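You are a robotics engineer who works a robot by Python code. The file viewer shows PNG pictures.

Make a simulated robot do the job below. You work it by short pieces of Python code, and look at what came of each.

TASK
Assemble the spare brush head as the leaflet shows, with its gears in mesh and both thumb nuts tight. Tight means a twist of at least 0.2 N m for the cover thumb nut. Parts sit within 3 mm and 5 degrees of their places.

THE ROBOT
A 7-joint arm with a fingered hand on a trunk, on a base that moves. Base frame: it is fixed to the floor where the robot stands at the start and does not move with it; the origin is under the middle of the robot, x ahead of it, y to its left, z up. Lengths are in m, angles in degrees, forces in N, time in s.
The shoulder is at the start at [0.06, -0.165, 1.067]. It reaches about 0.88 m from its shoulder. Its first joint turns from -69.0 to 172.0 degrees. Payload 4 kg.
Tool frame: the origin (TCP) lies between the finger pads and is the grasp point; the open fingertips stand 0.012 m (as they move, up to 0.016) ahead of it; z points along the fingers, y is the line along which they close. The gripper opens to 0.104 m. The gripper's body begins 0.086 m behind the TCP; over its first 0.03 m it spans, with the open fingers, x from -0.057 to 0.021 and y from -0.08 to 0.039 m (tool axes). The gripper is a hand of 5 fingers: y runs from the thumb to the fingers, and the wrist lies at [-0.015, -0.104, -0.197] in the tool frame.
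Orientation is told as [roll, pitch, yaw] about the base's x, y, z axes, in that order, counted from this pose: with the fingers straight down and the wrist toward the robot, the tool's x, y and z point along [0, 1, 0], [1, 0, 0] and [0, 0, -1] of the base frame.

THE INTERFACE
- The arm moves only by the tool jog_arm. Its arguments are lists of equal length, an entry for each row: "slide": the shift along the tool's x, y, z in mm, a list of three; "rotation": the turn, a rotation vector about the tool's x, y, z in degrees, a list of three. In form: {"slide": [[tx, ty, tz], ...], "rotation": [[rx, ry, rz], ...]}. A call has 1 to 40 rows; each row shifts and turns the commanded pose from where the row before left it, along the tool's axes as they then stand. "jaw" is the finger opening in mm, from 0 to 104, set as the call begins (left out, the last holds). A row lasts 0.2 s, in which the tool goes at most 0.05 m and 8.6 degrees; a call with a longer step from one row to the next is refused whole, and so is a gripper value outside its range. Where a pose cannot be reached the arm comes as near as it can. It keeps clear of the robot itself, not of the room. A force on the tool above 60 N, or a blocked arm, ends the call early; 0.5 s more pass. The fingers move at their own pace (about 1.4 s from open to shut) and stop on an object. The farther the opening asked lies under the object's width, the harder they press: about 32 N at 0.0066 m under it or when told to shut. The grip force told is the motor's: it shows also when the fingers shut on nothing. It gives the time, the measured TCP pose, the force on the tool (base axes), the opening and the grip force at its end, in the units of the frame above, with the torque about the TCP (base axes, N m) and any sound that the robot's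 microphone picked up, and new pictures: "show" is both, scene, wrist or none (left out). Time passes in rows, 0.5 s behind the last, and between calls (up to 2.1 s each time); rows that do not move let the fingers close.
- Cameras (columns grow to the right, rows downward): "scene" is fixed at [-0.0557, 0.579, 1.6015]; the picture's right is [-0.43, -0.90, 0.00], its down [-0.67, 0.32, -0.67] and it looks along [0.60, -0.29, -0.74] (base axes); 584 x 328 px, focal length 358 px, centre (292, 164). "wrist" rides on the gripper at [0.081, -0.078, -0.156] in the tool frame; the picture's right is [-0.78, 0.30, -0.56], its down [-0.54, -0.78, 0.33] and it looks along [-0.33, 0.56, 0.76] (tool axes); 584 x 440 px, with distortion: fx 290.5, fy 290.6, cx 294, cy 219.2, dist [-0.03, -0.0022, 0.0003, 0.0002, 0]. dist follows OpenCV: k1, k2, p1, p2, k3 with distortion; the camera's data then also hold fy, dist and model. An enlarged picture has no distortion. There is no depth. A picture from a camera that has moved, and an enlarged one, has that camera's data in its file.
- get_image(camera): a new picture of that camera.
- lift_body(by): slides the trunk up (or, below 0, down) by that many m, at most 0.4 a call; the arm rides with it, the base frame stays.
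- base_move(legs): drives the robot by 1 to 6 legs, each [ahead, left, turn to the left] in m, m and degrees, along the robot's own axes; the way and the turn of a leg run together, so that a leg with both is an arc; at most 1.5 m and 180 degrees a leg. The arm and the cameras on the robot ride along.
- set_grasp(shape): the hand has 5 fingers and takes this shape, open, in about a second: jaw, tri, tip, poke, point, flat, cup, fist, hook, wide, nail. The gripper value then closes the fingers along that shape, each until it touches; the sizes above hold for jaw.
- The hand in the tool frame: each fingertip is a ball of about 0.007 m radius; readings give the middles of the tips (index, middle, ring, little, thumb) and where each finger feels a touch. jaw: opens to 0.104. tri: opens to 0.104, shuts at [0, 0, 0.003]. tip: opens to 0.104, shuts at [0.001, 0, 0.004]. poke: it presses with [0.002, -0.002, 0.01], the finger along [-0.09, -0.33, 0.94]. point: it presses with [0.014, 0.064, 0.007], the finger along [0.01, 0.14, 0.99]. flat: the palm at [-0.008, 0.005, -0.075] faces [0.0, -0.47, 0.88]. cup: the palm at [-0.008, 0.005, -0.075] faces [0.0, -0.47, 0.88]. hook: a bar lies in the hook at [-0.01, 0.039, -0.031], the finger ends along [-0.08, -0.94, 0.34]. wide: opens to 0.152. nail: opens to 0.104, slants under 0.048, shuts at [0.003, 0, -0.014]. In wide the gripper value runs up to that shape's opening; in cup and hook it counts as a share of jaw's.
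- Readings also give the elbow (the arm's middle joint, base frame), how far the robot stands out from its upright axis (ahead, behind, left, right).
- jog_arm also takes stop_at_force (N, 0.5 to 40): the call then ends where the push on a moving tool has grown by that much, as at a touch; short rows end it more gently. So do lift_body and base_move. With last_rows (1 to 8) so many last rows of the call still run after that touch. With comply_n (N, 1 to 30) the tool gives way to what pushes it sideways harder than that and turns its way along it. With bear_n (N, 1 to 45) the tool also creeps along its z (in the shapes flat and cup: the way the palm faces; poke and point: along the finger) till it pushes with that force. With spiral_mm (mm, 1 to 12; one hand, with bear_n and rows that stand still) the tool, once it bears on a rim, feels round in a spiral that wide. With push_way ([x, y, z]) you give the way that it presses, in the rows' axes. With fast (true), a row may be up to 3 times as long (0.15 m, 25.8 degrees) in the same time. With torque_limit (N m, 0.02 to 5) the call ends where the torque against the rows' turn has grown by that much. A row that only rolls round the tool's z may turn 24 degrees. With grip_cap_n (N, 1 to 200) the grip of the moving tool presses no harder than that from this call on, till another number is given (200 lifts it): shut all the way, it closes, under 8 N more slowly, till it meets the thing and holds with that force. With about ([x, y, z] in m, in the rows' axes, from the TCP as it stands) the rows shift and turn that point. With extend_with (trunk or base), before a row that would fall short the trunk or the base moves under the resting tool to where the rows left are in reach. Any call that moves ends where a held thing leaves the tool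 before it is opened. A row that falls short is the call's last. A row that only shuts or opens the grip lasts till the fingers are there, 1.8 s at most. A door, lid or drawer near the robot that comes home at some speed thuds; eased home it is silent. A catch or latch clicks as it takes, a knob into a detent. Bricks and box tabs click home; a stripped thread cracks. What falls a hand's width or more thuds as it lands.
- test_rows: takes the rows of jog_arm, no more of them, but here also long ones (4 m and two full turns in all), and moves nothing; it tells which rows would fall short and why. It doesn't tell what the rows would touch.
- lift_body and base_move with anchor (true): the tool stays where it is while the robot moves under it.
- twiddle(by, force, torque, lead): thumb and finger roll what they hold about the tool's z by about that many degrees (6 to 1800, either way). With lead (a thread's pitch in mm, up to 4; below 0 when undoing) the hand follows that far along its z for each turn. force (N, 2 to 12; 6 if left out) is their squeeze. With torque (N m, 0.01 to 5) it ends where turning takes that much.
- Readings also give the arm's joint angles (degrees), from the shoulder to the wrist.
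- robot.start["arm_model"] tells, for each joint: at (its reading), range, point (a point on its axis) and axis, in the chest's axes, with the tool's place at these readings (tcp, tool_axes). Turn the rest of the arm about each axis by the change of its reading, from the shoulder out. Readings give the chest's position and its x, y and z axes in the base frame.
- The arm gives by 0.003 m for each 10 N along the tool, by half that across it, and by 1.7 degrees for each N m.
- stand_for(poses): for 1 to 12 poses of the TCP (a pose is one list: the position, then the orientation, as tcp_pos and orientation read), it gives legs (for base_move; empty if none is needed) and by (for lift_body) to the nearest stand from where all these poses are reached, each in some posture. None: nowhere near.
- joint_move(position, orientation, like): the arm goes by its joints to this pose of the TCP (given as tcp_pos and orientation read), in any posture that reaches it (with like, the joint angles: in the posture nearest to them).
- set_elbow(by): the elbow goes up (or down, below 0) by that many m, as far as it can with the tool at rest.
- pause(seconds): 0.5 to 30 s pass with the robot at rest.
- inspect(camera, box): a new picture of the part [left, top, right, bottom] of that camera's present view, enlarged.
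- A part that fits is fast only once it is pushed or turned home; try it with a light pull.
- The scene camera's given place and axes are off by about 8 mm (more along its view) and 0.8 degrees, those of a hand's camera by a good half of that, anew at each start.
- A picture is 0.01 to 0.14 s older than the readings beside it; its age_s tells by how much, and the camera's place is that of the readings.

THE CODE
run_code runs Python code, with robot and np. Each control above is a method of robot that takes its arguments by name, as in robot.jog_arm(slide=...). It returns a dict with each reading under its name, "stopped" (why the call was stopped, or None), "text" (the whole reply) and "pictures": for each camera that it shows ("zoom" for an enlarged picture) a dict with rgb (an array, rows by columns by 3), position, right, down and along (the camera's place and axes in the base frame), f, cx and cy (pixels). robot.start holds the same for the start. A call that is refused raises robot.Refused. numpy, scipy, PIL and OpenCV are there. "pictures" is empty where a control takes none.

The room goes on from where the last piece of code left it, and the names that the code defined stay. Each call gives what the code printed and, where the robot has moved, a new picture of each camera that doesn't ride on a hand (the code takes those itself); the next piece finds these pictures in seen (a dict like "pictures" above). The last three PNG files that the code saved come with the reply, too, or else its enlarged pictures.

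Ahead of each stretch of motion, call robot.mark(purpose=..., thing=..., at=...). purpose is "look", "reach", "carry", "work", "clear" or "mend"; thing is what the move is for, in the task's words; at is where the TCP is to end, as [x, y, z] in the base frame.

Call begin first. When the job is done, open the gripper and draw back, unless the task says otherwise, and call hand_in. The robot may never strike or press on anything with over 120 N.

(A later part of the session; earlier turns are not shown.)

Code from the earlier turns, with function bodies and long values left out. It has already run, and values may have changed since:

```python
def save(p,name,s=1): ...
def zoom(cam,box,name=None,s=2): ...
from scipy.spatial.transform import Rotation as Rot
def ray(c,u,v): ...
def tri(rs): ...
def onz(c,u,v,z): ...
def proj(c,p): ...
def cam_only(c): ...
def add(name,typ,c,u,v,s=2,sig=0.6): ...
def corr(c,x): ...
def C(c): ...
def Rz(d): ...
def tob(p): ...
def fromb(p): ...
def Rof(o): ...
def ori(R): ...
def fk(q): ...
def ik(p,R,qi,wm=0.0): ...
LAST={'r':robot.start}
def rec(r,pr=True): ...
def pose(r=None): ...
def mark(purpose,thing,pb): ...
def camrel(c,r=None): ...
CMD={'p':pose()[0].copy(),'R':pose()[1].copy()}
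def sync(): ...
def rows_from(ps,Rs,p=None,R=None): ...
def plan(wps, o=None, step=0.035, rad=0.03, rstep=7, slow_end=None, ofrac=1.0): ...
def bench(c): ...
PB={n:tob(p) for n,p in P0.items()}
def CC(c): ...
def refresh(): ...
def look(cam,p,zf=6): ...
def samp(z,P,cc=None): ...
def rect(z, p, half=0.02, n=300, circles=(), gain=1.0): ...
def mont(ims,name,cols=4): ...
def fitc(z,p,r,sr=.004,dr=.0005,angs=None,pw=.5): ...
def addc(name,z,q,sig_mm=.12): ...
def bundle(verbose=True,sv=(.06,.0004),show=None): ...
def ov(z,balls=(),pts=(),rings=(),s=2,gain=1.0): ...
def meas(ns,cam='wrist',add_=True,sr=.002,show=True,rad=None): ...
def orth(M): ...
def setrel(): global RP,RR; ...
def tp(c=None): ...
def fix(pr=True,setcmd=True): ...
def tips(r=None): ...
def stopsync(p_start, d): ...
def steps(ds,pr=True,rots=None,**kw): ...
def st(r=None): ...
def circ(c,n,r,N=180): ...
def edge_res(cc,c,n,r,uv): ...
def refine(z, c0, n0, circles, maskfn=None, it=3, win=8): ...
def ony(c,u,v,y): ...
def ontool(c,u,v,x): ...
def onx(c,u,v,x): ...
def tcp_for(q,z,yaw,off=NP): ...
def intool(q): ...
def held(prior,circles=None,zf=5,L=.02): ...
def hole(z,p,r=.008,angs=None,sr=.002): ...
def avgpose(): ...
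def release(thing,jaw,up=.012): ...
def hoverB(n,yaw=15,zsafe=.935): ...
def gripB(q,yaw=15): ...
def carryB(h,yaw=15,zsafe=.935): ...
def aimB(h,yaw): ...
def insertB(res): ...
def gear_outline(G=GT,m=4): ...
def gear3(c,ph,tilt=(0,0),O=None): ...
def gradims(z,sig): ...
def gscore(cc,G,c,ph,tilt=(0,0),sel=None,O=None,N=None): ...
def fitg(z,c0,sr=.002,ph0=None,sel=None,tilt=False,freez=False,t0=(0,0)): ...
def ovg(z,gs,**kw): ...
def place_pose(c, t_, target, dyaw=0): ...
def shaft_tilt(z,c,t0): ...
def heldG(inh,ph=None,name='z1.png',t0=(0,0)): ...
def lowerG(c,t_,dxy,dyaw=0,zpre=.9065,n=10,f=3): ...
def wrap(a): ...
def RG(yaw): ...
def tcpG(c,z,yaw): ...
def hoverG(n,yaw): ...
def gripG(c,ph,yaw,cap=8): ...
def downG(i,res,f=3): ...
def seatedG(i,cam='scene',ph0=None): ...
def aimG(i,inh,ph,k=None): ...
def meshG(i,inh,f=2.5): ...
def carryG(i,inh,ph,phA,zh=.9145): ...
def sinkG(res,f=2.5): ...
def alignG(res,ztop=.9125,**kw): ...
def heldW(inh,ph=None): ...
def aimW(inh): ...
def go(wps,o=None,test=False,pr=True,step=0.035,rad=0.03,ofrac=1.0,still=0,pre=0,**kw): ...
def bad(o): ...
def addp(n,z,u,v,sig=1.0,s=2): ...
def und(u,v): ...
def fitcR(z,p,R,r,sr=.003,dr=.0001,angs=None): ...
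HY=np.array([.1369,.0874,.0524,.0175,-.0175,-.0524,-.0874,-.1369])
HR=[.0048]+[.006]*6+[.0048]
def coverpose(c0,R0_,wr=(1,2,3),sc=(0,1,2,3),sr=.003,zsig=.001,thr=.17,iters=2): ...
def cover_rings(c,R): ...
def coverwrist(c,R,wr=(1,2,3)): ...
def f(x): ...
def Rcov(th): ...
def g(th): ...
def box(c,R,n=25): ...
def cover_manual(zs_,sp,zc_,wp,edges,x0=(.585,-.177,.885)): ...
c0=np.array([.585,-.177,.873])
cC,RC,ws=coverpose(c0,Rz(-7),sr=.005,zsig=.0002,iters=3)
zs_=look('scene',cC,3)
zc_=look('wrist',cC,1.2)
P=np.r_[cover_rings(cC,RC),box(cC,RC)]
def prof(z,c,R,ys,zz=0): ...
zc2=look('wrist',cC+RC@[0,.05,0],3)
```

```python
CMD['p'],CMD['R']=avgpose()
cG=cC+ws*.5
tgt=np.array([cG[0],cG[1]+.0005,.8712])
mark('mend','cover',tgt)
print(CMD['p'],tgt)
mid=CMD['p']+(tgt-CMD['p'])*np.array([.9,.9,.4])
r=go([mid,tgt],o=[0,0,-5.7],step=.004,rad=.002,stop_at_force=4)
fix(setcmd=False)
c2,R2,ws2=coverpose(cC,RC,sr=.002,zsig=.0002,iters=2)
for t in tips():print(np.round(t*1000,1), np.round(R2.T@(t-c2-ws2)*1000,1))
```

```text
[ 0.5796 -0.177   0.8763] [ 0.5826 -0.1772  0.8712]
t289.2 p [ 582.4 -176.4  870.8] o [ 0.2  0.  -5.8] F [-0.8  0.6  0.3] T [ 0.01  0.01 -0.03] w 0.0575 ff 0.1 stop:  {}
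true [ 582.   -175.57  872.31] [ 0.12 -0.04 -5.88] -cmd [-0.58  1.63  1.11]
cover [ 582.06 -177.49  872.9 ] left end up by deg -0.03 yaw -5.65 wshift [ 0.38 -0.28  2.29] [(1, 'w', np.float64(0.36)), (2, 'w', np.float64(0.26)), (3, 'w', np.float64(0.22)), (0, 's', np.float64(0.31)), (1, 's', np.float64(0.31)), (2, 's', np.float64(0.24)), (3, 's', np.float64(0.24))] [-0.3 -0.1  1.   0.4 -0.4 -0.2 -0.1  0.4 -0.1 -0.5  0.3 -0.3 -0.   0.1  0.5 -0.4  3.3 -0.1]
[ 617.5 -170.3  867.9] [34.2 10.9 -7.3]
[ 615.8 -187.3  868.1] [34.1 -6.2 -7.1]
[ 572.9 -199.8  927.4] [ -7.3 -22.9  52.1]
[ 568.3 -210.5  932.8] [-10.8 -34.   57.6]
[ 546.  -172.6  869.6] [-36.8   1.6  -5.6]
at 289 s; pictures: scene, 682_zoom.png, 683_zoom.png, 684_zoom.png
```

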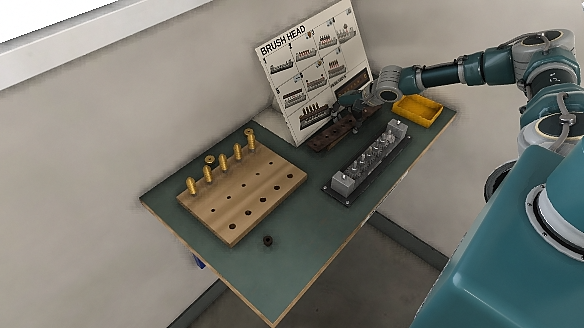

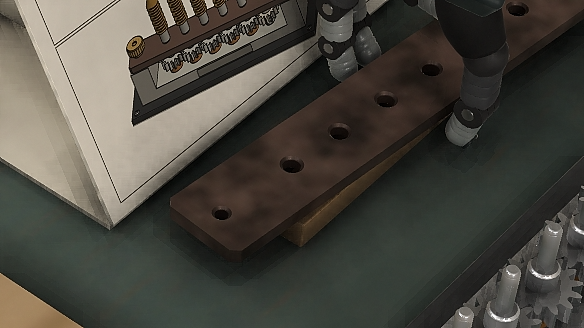

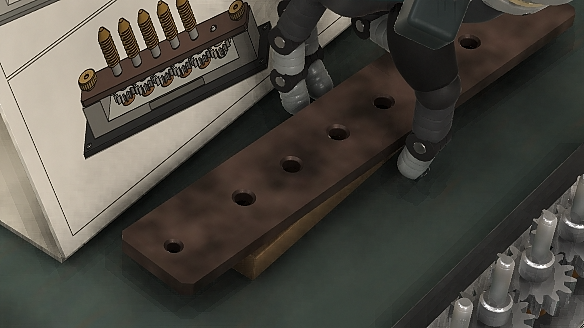

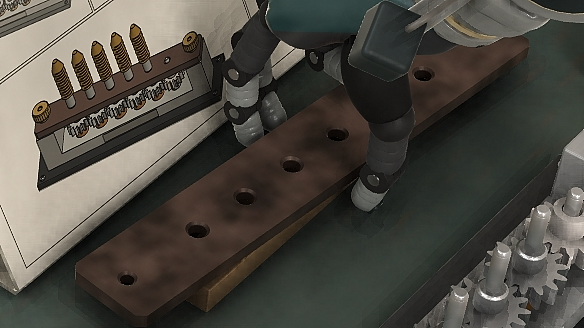

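```python
mark('reach','cover',CMD['p']+[.0007,-.001,.0008])
r=steps([[.0007,-.001,.0008],[0,0,0],[0,0,0],[0,0,0],[0,0,0],[0,0,0]],jaw=0,grip_cap_n=15)
print(r['text'])
fix(setcmd=False)
c2,R2,ws2=coverpose(cC,RC,sr=.003,zsig=.0005,iters=2)
for t in tips():print(np.round(t*1000,1), np.round(R2.T@(t-c2-ws2)*1000,1))
ov(look('scene',c2,6),gain=1.5).save('a.png');ov(look('wrist',c2,2.5),gain=1.5).save('b.png')
```

```text
t291.5 p [ 582.8 -176.8  871.2] o [ 0.2  0.  -5.7] F [ 1.2  0.3 -0.1] T [0.01 0.01 0.03] w 0.0421 ff 15.0 stop:  {'mean force': [0.37, 0.82, 0.22], 'touch': [[0.0084, 0.0231, 0.0041], [-0.0085, 0.0239, 0.0029], None, None, [0.0015, -0.0245, 0.0027]]}
clock: 291.5
tcp_pos: [0.6053, 0.0671, 0.8712]
orientation: [0.2, 0.0, 17.5]
wrist_force: [1.0, 0.8, -0.1]
mean force: [0.02, 0.9, 0.22]
torque: [0.01, 0.01, 0.03]
gripper_width: 0.0421
finger_force: 15.0
shape: tri
fingertips: [[0.0089, 0.0284, 0.0043], [-0.0094, 0.0294, 0.0028], [-0.0251, -0.0056, -0.0653], [-0.0372, -0.0056, -0.0701], [0.0007, -0.0305, 0.0026]]
touch: [[0.0084, 0.0231, 0.0041], [-0.0085, 0.0239, 0.0029], -, -, [0.0015, -0.0245, 0.0027]]
joint angles: [62.4, 75.6, -93.7, 84.3, 61.8, -24.9, 35.0]
elbow: [0.2658, -0.1106, 1.2362]
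joints allow a turn about the tool's z of: [160.0, 0.0]
trunk travel left (down, up): [-0.782, 0.128]
robot x, y, heading: [-0.0641, 0.2759, 23.9]
stands out: [0.595, 0.24, 0.24, 0.552]
chest position: [-0.0627, 0.2734, 1.2862]
chest axes: [[0.9158, 0.4017, -0.0022], [-0.4017, 0.9158, 0.0042], [0.0037, -0.003, 1.0]]
true [ 582.38 -175.36  870.07] [ 0.12 -0.01 -5.73] -cmd [-0.9   2.83 -1.93]
cover [ 581.96 -177.3   872.94] left end up by deg 0.08 yaw -5.63 wshift [-0.22  0.25 -1.42] [(1, 'w', np.float64(0.36)), (2, 'w', np.float64(0.25)), (3, 'w', np.float64(0.29)), (0, 's', np.float64(0.31)), (1, 's', np.float64(0.29)), (2, 's', np.float64(0.24)), (3, 's', np.float64(0.24))] [-0.1 -0.1  0.2 -0.1  0.1  0.1 -0.   0.2 -0.1 -0.3  0.2 -0.1 -0.1  0.3 -0.3  0.4 -2.   0. ]
[ 611.5 -169.3  865.8] [28.9 10.6 -5.7]
[ 610.7 -187.6  867.3] [29.9 -7.7 -4.3]
[ 574.3 -199.9  935.3] [ -5.2 -23.4  63.8]
[ 573.1 -212.   940.1] [ -5.2 -35.5  68.6]
[ 552.1 -171.6  867.5] [-30.    2.5  -4.1]
at 292 s; pictures: scene, a.png, b.png
```

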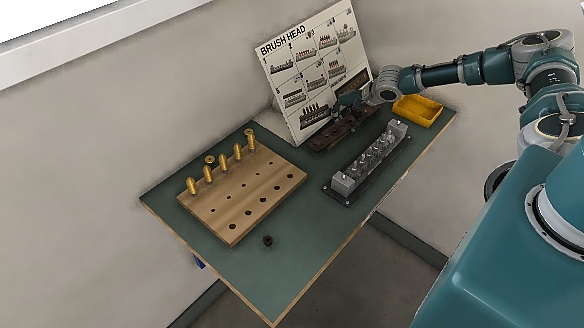

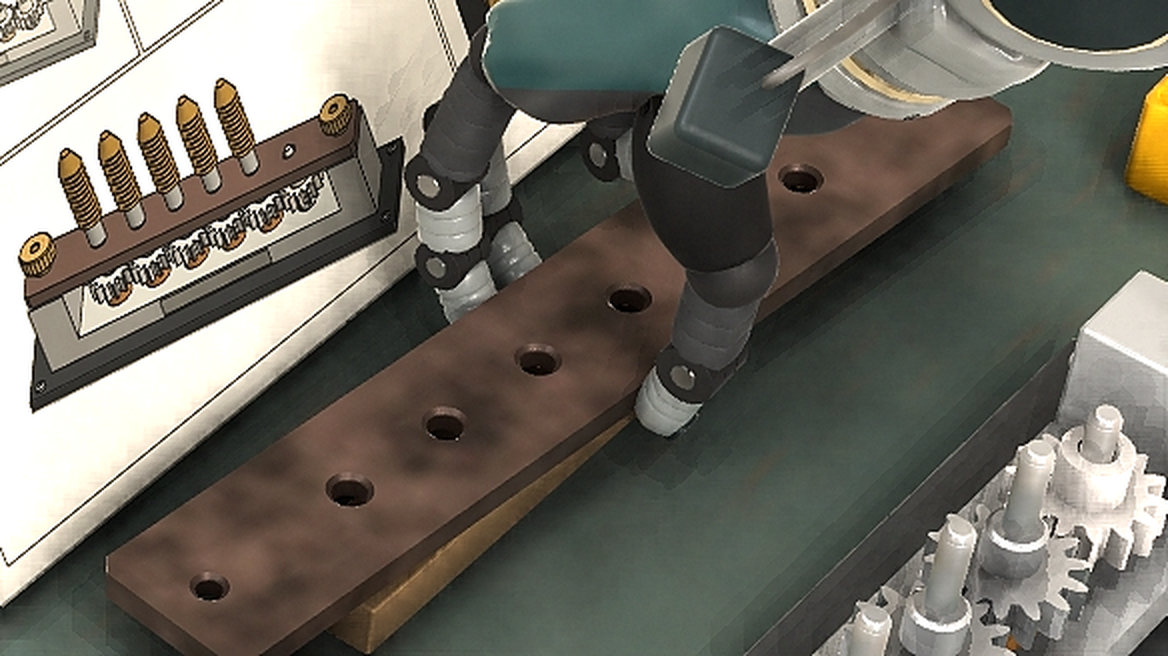

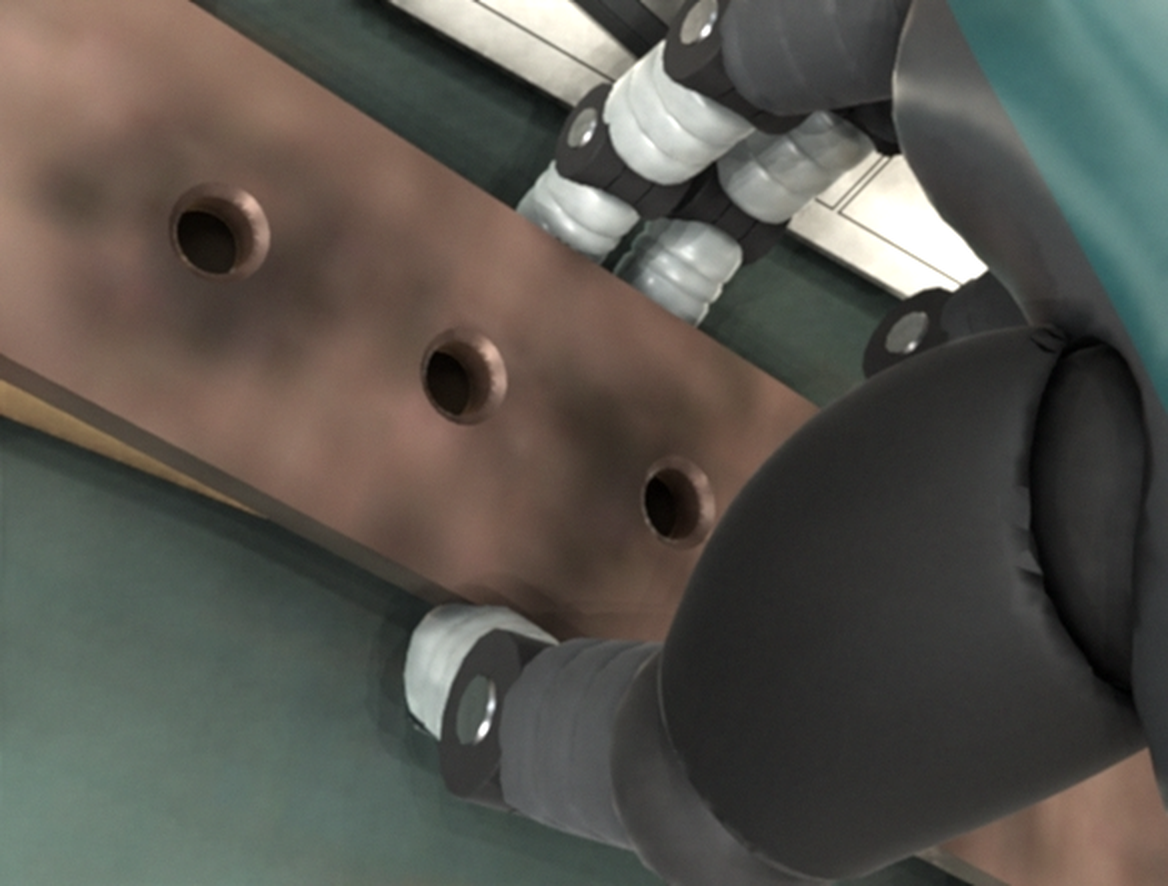

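```python
mark('carry','cover',CMD['p']+[0,0,.014])
p_before=avgpose()
r=steps([[0,0,.001],[0,0,.002],[0,0,.003],[0,0,.003],[0,0,.003],[0,0,.002],[0,0,0],[0,0,0]])
print(r['fingertips'],r['touch'])
fix(setcmd=False)
c3,R3,ws3=coverpose(c2+[0,0,.010],R2,sr=.005,zsig=.003,iters=3)
for t in tips():print(np.round(t*1000,1), np.round(R3.T@(t-c3-ws3)*1000,1))
P=np.r_[cover_rings(c3,R3),box(c3,R3)]
ov(look('scene',c3,4),pts=P,gain=1.5).save('a.png');ov(look('wrist',c3,1.3),pts=P+ws3,gain=1.5).save('b.png')
```

```text
t293.5 p [ 583.4 -177.7  886. ] o [ 0.2 -0.1 -5.8] F [-0.2 -0.2 -8.8] T [0.   0.   0.03] w 0.0415 ff 15.1 stop:  {'mean force': [0.13, -0.05, -8.3], 'touch': [[0.0085, 0.0228, 0.0038], [-0.0092, 0.0234, 0.0034], None, None, [-0.0002, -0.0244, 0.0031]]}
[[0.0089, 0.0284, 0.0043], [-0.0091, 0.0285, 0.004], [-0.026, -0.0042, -0.0655], [-0.0377, -0.0046, -0.0707], [0.0002, -0.0302, 0.0027]] [[0.0085, 0.0228, 0.0038], [-0.0092, 0.0234, 0.0034], None, None, [-0.0002, -0.0244, 0.0031]]
true [ 583.89 -178.66  887.81] [ 0.08  0.01 -5.84] -cmd [ 0.61 -0.46  1.81]
cover [ 581.7  -180.59  882.94] left end up by deg 0.08 yaw -5.63 wshift [0. 0. 0.] [] [0. 0. 0. 0.]
[ 613.  -172.7  883.5] [30.4 10.9  0.6]
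[ 611.3 -190.6  883.8] [30.5 -7.1  0.9]
[ 577.1 -204.2  953.3] [ -2.3 -23.8  70.4]
[ 575.5 -215.8  958.5] [ -2.8 -35.5  75.6]
[ 553.9 -175.4  885.1] [-28.2   2.5   2.2]
at 293 s; pictures: scene, a.png, b.png
```

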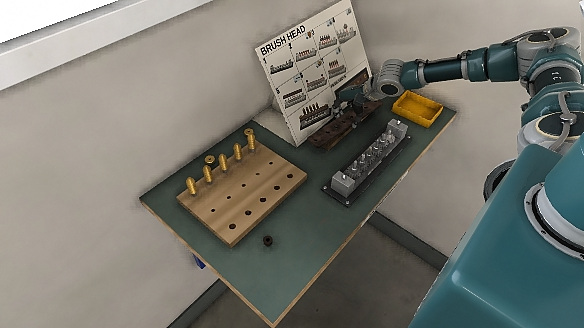

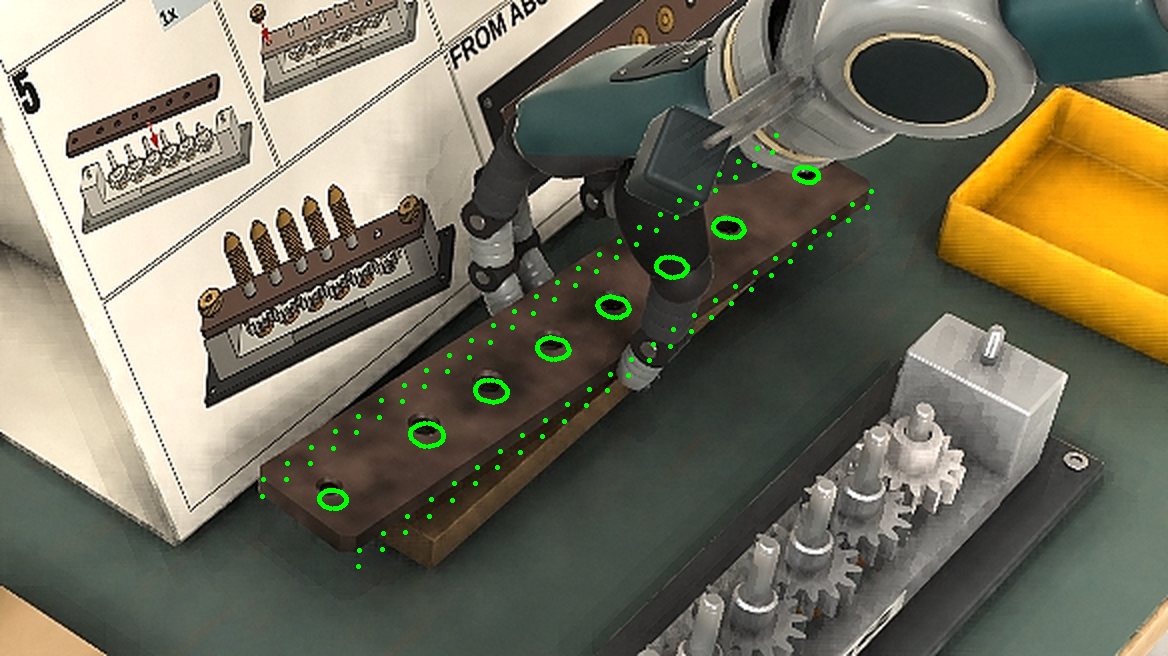

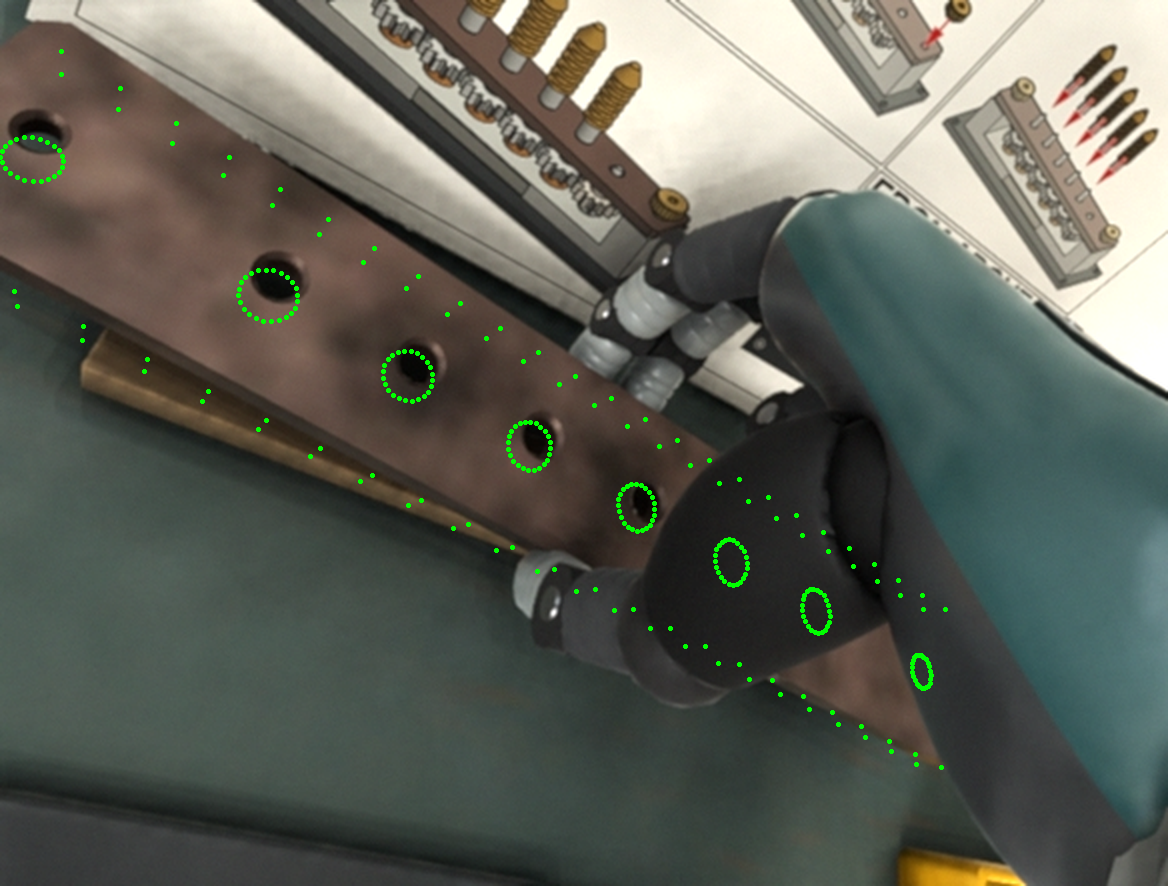

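```python
c3,R3,ws3=coverpose(np.array([.5832,-.1785,.887]),Rz(-6),wr=(0,1,2,3),sc=(0,1,2,3,6),sr=.004,zsig=.003,iters=3)
for t in tips():print(np.round(t*1000,1), np.round(R3.T@(t-c3-ws3)*1000,1))
for k in range(3):
    fix(False,False);coverpose(c3,R3,wr=(0,1,2,3),sc=(0,1,2,3,6),sr=.002,zsig=.003,iters=2)
P=np.r_[cover_rings(c3,R3),box(c3,R3)]
ov(look('scene',c3,4),pts=P,gain=1.5).save('a.png');ov(look('wrist',c3,1.3),pts=P+ws3,gain=1.5).save('b.png')
```

```text
cover [ 583.05 -180.59  886.22] left end up by deg 0.89 yaw -5.98 wshift [ 0.29 -0.08  2.01] [(0, 'w', np.float64(0.35)), (1, 'w', np.float64(0.35)), (2, 'w', np.float64(0.22)), (3, 'w', np.float64(0.28)), (0, 's', np.float64(0.23)), (1, 's', np.float64(0.24)), (2, 's', np.float64(0.2)), (3, 's', np.float64(0.19)), (6, 's', np.float64(0.27))] [-0.2  0.5 -0.   0.1  0.1 -0.1  0.1 -0.4 -0.1 -0.2 -0.2 -0.2  0.1 -0.2 -0.2  0.4  0.3  0.1  0.4 -0.1  2.9 -0.3]
[ 613.  -172.7  883.5] [28.7 11.  -4.8]
[ 611.3 -190.6  883.8] [28.9 -7.  -4.3]
[ 577.1 -204.2  953.3] [ -3.9 -23.   65.4]
[ 575.5 -215.8  958.5] [ -4.3 -34.7  70.8]
[ 553.9 -175.4  885.1] [-29.9   2.1  -3.2]
cover [ 583.03 -180.61  886.25] left end up by deg 0.9 yaw -6.0 wshift [ 0.27 -0.06  1.98] [(0, 'w', np.float64(0.35)), (1, 'w', np.float64(0.35)), (2, 'w', np.float64(0.23)), (3, 'w', np.float64(0.28)), (0, 's', np.float64(0.27)), (1, 's', np.float64(0.26)), (2, 's', np.float64(0.2)), (3, 's', np.float64(0.23)), (6, 's', np.float64(0.27))] [-0.2  0.4 -0.   0.   0.  -0.1  0.1 -0.3 -0.2 -0.2 -0.2 -0.2  0.2 -0.1 -0.   0.3  0.2  0.1  0.4 -0.1  2.8  0. ]
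cover [ 583.04 -180.61  886.23] left end up by deg 0.91 yaw -5.99 wshift [ 0.29 -0.06  1.97] [(0, 'w', np.float64(0.35)), (1, 'w', np.float64(0.35)), (2, 'w', np.float64(0.23)), (3, 'w', np.float64(0.28)), (0, 's', np.float64(0.27)), (1, 's', np.float64(0.27)), (2, 's', np.float64(0.19)), (3, 's', np.float64(0.24)), (6, 's', np.float64(0.27))] [-0.2  0.4 -0.   0.   0.  -0.   0.1 -0.3 -0.1 -0.1 -0.1 -0.2  0.2 -0.1 -0.2  0.1  0.2  0.1  0.4 -0.1  2.8  0. ]
cover [ 583.03 -180.61  886.25] left end up by deg 0.9 yaw -5.99 wshift [ 0.29 -0.05  1.95] [(0, 'w', np.float64(0.35)), (1, 'w', np.float64(0.35)), (2, 'w', np.float64(0.23)), (3, 'w', np.float64(0.28)), (0, 's', np.float64(0.27)), (1, 's', np.float64(0.26)), (2, 's', np.float64(0.2)), (3, 's', np.float64(0.23)), (6, 's', np.float64(0.27))] [-0.2  0.5 -0.1  0.   0.2 -0.1  0.  -0.3 -0.1 -0.3 -0.2 -0.1  0.2 -0.1 -0.1  0.3  0.2  0.   0.4 -0.1  2.8  0. ]
at 293 s; pictures: a.png, b.png
```

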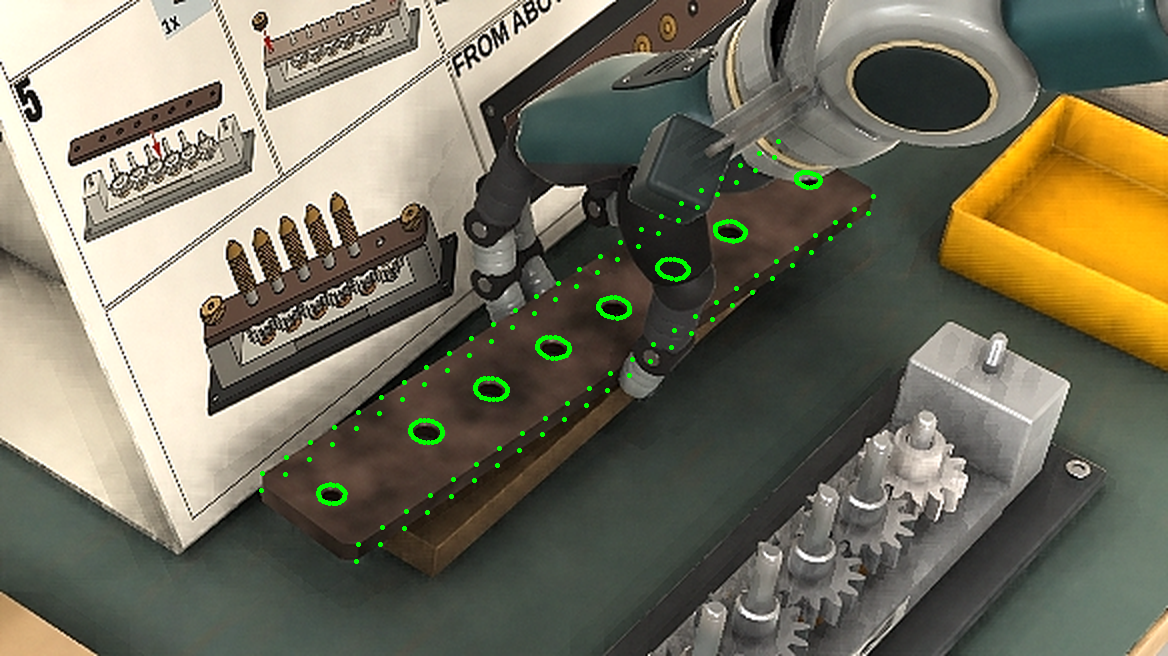

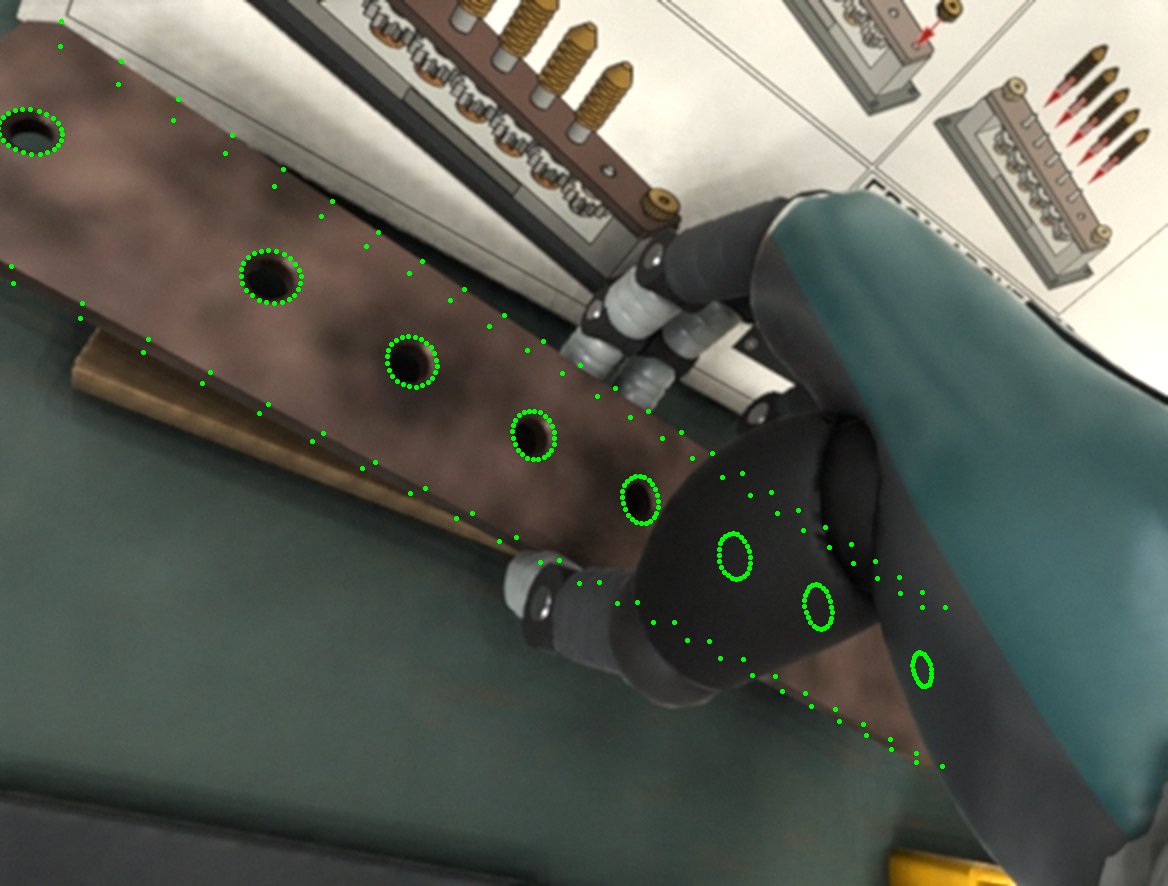

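```python
print({k:np.round(v*1000,1) for k,v in PB.items()})
print(HY,HR)
zs=[look('scene',np.array([.449,y,.92]),6) for y in(-.01,-.2)]
for z,n in zip(zs,'ab'):ov(z,rings=[(PB['top%d'%i],.003) for i in range(1,6)]).save(n+'.png')
```

```text
{'b1': array([573.3, 301.4, 880.4]), 'b2': array([573.4, 249.4, 880.4]), 'b3': array([573.4, 197.5, 880.3]), 'b4': array([573.4, 145.6, 880.3]), 'b5': array([573.5,  93.7, 880.3]), 'g1top': array([642.8, 301.8, 918.5]), 'g2top': array([643. , 249.8, 918.5]), 'g3top': array([643.1, 198.1, 918.5]), 'g4top': array([643. , 146.3, 918.5]), 'br1': array([711.6, 302.5, 941.4]), 'br2': array([711.9, 250.9, 941.4]), 'traycorner': array([741.9, 337.6, 872.5]), 'traycorner2': array([542.8, 337.3, 872.5]), 'wg': array([401.4, 321.9, 871.7]), 'dark': array([486.1, 271.4, 870.7]), 'h1': array([448.9, -20. , 871.5]), 'h2': array([448.8, -54.9, 871.5]), 'h3': array([448.9, -89.8, 871.5]), 'h4': array([ 448.8, -124.7,  871.5]), 'h5': array([ 448.9, -159.5,  871.5]), 'scr1': array([484.2,  54.4, 860.3]), 'scr2': array([412.3,  54.6, 860.3]), 'scr3': array([ 412.7, -265.8,  860.3]), 'c0': array([578.5, -39.5, 873.7]), 'c1': array([578.6, -89.2, 873.7]), 'c2': array([ 578.6, -123.9,  873.7]), 'postA': array([423.4,  42.5, 901.8]), 'postB': array([474.4,  42.7, 901.8]), 'postC': array([423.9,  15.4, 901.8]), 'postD': array([474.3,  15. , 901.8]), 'stud': array([447.9,  31.6, 918.5]), 'br3': array([711.9, 199.4, 941.4]), 'br4': array([711.3, 148. , 941.4]), 'br5': array([711.4,  96.8, 941.4]), 'g5top': array([642.4,  95.1, 918.5]), 'nut2': array([785.2,  41.5, 865.1]), 'traycorner3': array([742. ,  58.3, 872.5]), 'traycorner4': array([543.3,  58.6, 872.5]), 'tipA0': array([ 516.8,  229.7, 1077. ]), 'tipA4': array([ 399.3,  229.6, 1076.8]), 'k1': array([448.9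, -20. , 880.5]), 'k2': array([448.5, -55.1, 880.6]), 'k3': array([449.2, -89.3, 880.5]), 'k4': array([ 449.1, -124.3,  880.6]), 'k5': array([ 449.1, -159.2,  880.5]), 'k6': array([ 449.1, -194.7,  880.5]), 'cv0': array([578.8, -40.3, 873. ]), 'cv1': array([578.8, -89.8, 873. ]), 'cv2': array([ 578.9, -124.8,  873. ]), 'cv3': array([ 578.9, -159.7,  873. ]), 'cv4': array([ 578.5, -193.8,  873.5]), 'cv5': array([ 579. , -229.6,  873. ]), 'cv6': array([ 578.9, -264.4,  873. ]), 'cv7': array([ 578.5, -313.4,  873.5]), 'top1': array([449.7, -20.3, 927.2]), 'top2': array([448.2, -55. , 927.2]), 'top3': array([448.6, -89.2, 927.2]), 'top4': array([ 449.2, -125.5,  927.2]), 'top5': array([ 449.5, -160. ,  927.2]), 'top6': array([ 449. , -194.3,  914.7]), 'gc3': array([448.7, -89.2, 889.9]), 'gc4': array([ 449.3, -125.5,  889.9]), 'gc5': array([ 449.6, -160.1,  889.9]), 'st2': array([ 450. , -245.4,  917.4]), 'pilR1': array([ 473.6, -230. ,  902.6]), 'pilR2': array([ 474. , -258.2,  901.6])}
[ 0.1369  0.0874  0.0524  0.0175 -0.0175 -0.0524 -0.0874 -0.1369] [0.0048, 0.006, 0.006, 0.006, 0.006, 0.006, 0.006, 0.0048]
at 293 s; pictures: a.png, b.png
```

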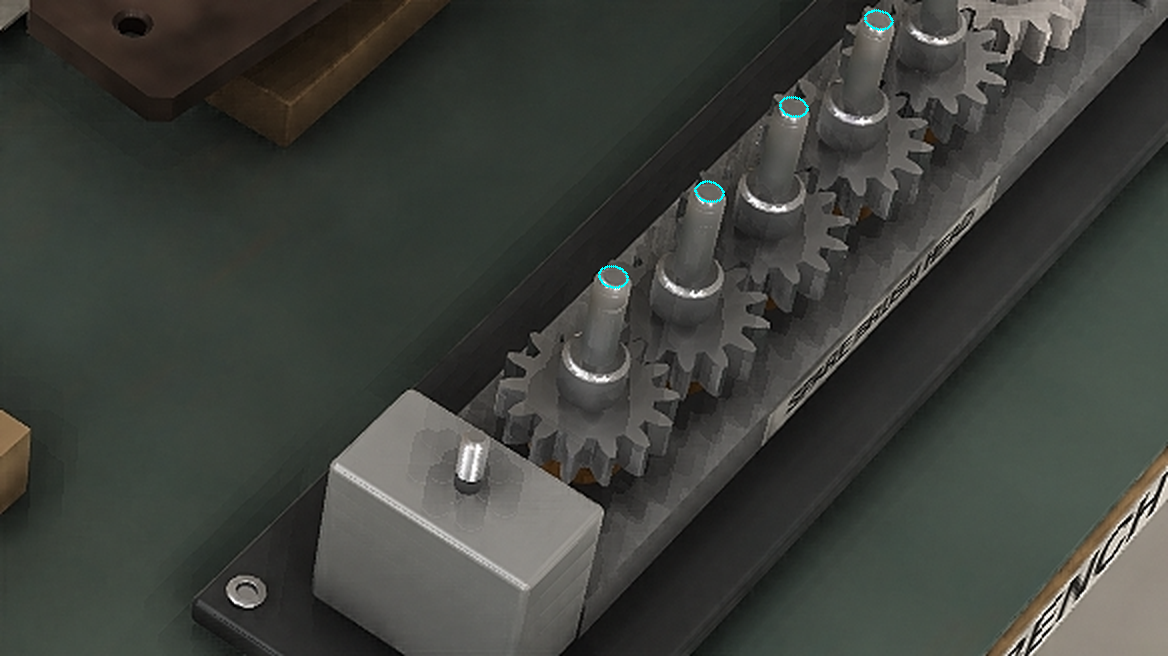

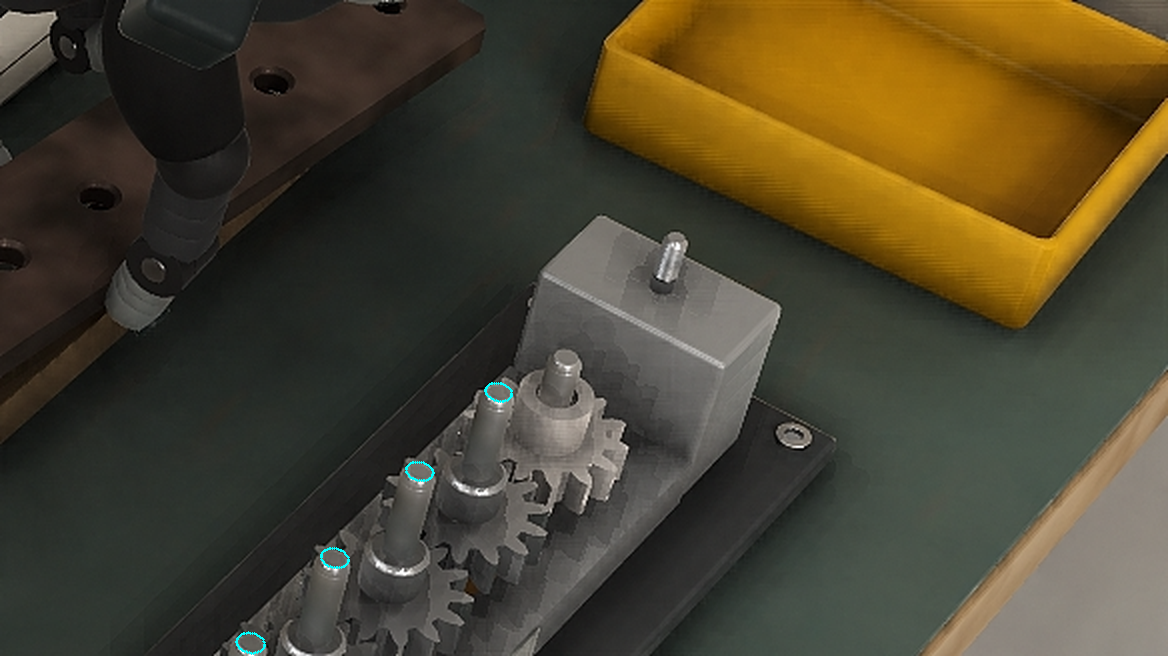

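```python
CMD['p']=np.array([.5835,-.1783,.886]);CMD['R']=avgpose()[1]
tgt=np.array([.4493,-.105,.941])
mark('carry','cover',np.array([.4493,-.105,.910]))
r=go([[.580,-.176,.925],[.525,-.146,.956],[.4493,-.105,.956],tgt],o=[-.75,0,.2],step=.016,rad=.025,ofrac=.8,still=2)
print(r['fingertips'],r['touch'])
fix(setcmd=False)
c4,R4,ws4=coverpose(tp()[0]+[-.0003,-.0023,.0003],Rz(0),wr=(0,1,2,3),sc=(0,1,2,3,6),sr=.004,zsig=.003,iters=3)
for t in tips():print(np.round(t*1000,1), np.round(R4.T@(t-c4-ws4)*1000,1))
P=np.r_[cover_rings(c4,R4),box(c4,R4)]
ov(look('scene',c4,4),pts=P,gain=1.5).save('a.png');ov(look('wrist',c4,1.3),pts=P+ws4,gain=1.5).save('b.png')
```

```text
t297.6 p [ 446.8 -103.8  942.6] o [-0.5  0.1  0.2] F [ 0.4 -0.2 -7.8] T [-0.   -0.03 -0.01] w 0.0403 ff 14.7 stop:  {'mean force': [0.22, 0.0, -8.32], 'touch': [[0.0089, 0.0229, 0.0035], [-0.009, 0.0226, 0.0039], None, None, [0.0006, -0.0247, 0.0027]]}
[[0.0091, 0.0271, 0.0041], [-0.0087, 0.0272, 0.0041], [-0.026, -0.0042, -0.0655], [-0.0377, -0.0046, -0.0707], [0.0009, -0.03, 0.0032]] [[0.0089, 0.0229, 0.0035], [-0.009, 0.0226, 0.0039], None, None, [0.0006, -0.0247, 0.0027]]
true [ 448.56 -102.64  942.5 ] [-0.42  0.17  0.25] -cmd [-0.74  2.36  1.5 ]
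cover [ 447.66 -105.74  942.3 ] left end up by deg 2.37 yaw -0.27 wshift [ 0.16  0.98 -0.29] [(0, 'w', np.float64(0.47)), (1, 'w', np.float64(0.38)), (2, 'w', np.float64(0.26)), (3, 'w', np.float64(0.29)), (0, 's', np.float64(0.21)), (1, 's', np.float64(0.25)), (2, 's', np.float64(0.22)), (3, 's', np.float64(0.22))] [-0.1 -0.1  0.   0.1  0.1  0.1  0.1  0.1 -0.3  0.1  0.4 -0.   0.1 -0.  -0.3  0.   0.2  1.4 -0.4 -0.2]
[475.6 -93.4 938.2] [27.7 11.3 -4.2]
[ 475.8 -111.2  938.4] [28.  -6.5 -3.4]
[ 444.7 -128.2 1008.2] [ -3.1 -20.7  67.1]
[ 444.3 -139.8 1013.5] [ -3.3 -32.1  72.9]
[ 418.5 -101.9  939.4] [-29.3   2.6  -2.7]
at 298 s; pictures: scene, a.png, b.png
```

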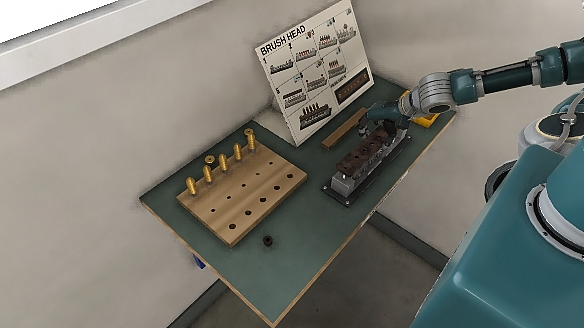

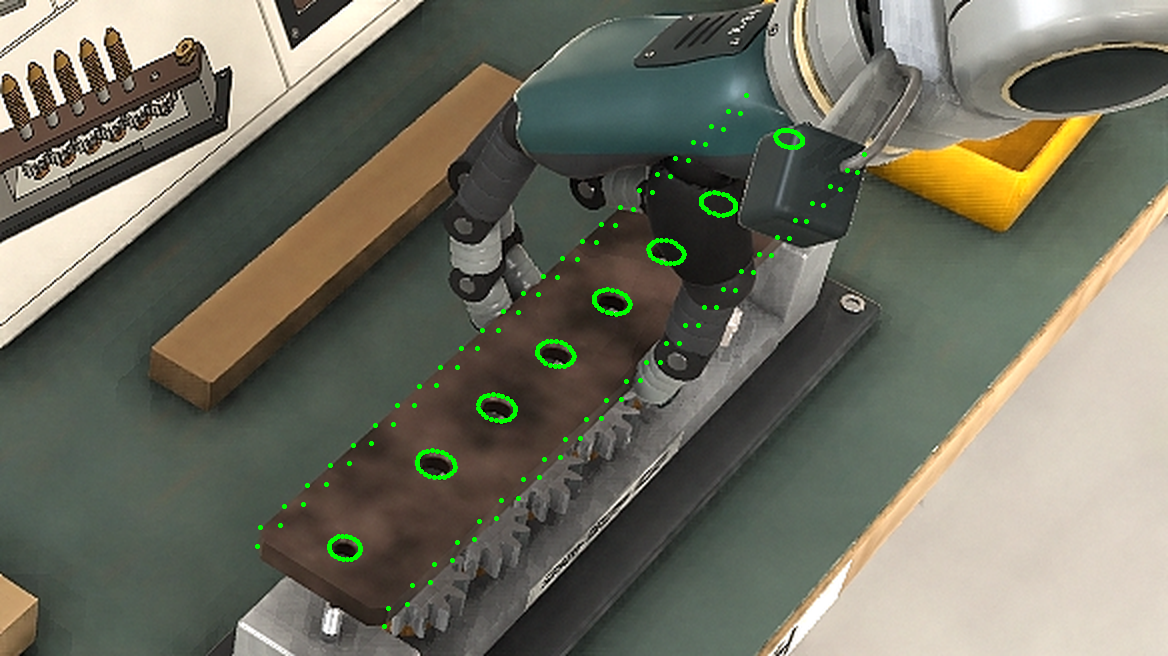

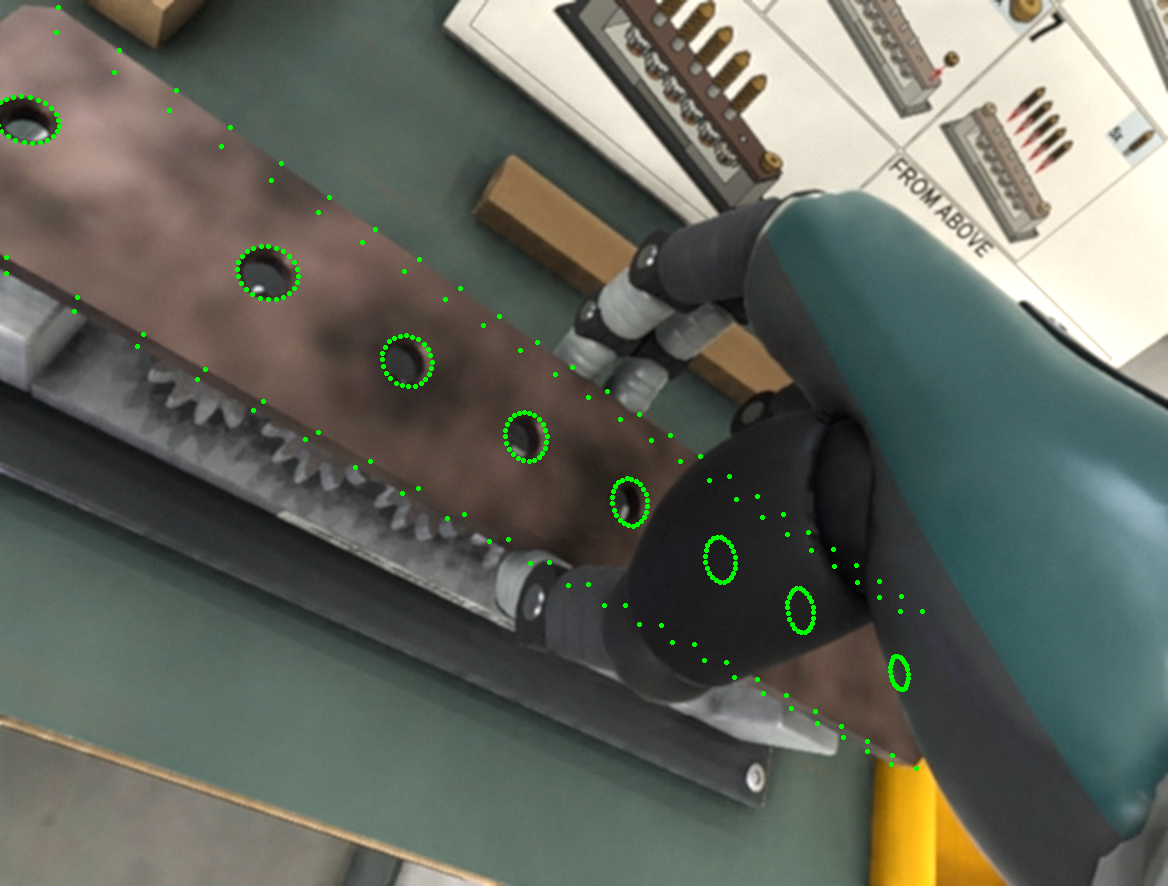

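```python
def covcorr(c,R,ztop,extra_roll=0,tx=.449,ty=-.1073):
    a_=R[:,1];roll=np.arcsin(a_[2])+np.radians(extra_roll);yaw=np.arctan2(-a_[0],a_[1])
    Q=Rot.from_rotvec([-roll,0,-yaw]).as_matrix()
    return np.array([tx,ty,ztop])-c,Q
d,Q=covcorr(c4,R4,.9385,.2)
print(d)
def gorel(d,Q,n=3,still=0,**kw):
    p0,R0=CMD['p'].copy(),CMD['R'].copy();rv=Rot.from_matrix(Q).as_rotvec()
    ps=np.array([p0+np.array(d)*(k+1)/n for k in range(n)]);Rs=[Rot.from_rotvec(rv*(k+1)/n).as_matrix()@R0 for k in range(n)]
    sl,ro=rows_from(ps,Rs);sl+=[[0,0,0]]*still;ro+=[[0,0,0]]*still
    r=rec(robot.jog_arm(slide=sl,rotation=ro,**kw))
    if r['stopped']:sync()
    else:CMD['p'],CMD['R']=ps[-1].copy(),Rs[-1].copy()
    return r
```

```text
[ 0.0013 -0.0016 -0.0038]
at 298 s; pictures: none, as the robot has not moved
```

```python
r=gorel(d,Q,3)
fix(setcmd=False)
c5,R5,ws5=coverpose(np.array([.449,-.1073,.9385]),Rz(0),wr=(0,1,2,3),sc=(0,1,2,3),sr=.003,zsig=.003,iters=3)
P=np.r_[cover_rings(c5,R5),box(c5,R5)]
ov(look('scene',c5+[0,.04,0],6),pts=P,gain=1.5).save('a.png');ov(look('wrist',c5+[0,.06,0],2),pts=box(c5,R5)+ws5,gain=1.5).save('b.png')
```

```text
t298.5 p [ 449.4 -105.7  938.9] o [-3.2  0.   0.7] F [ 0.5 -0.3 -8.5] T [ 0.01 -0.05 -0.01] w 0.0403 ff 14.8 stop:  {'touch': [[0.0096, 0.0231, 0.0037], [-0.0078, 0.0227, 0.0039], None, None, [0.0008, -0.0245, 0.0032]]}
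true [ 450.25 -106.34  939.15] [-3.21 -0.05  0.67] -cmd [-0.38  0.22  1.94]
cover [ 449.24 -108.05  938.05] left end up by deg -1.01 yaw 0.17 wshift [ 0.29 -0.35  0.59] [(0, 'w', np.float64(0.47)), (1, 'w', np.float64(0.41)), (2, 'w', np.float64(0.26)), (3, 'w', np.float64(0.29)), (0, 's', np.float64(0.24)), (1, 's', np.float64(0.24)), (2, 's', np.float64(0.27)), (3, 's', np.float64(0.23))] [ 0.2 -0.1 -0.1 -0.  -0.   0.1 -0.3  0.2  0.1  0.3 -0.1 -0.4  0.4  0.2 -0.4 -0.4  0.4 -0.5  0.8 -0.1]
at 298 s; pictures: scene, a.png, b.png
```

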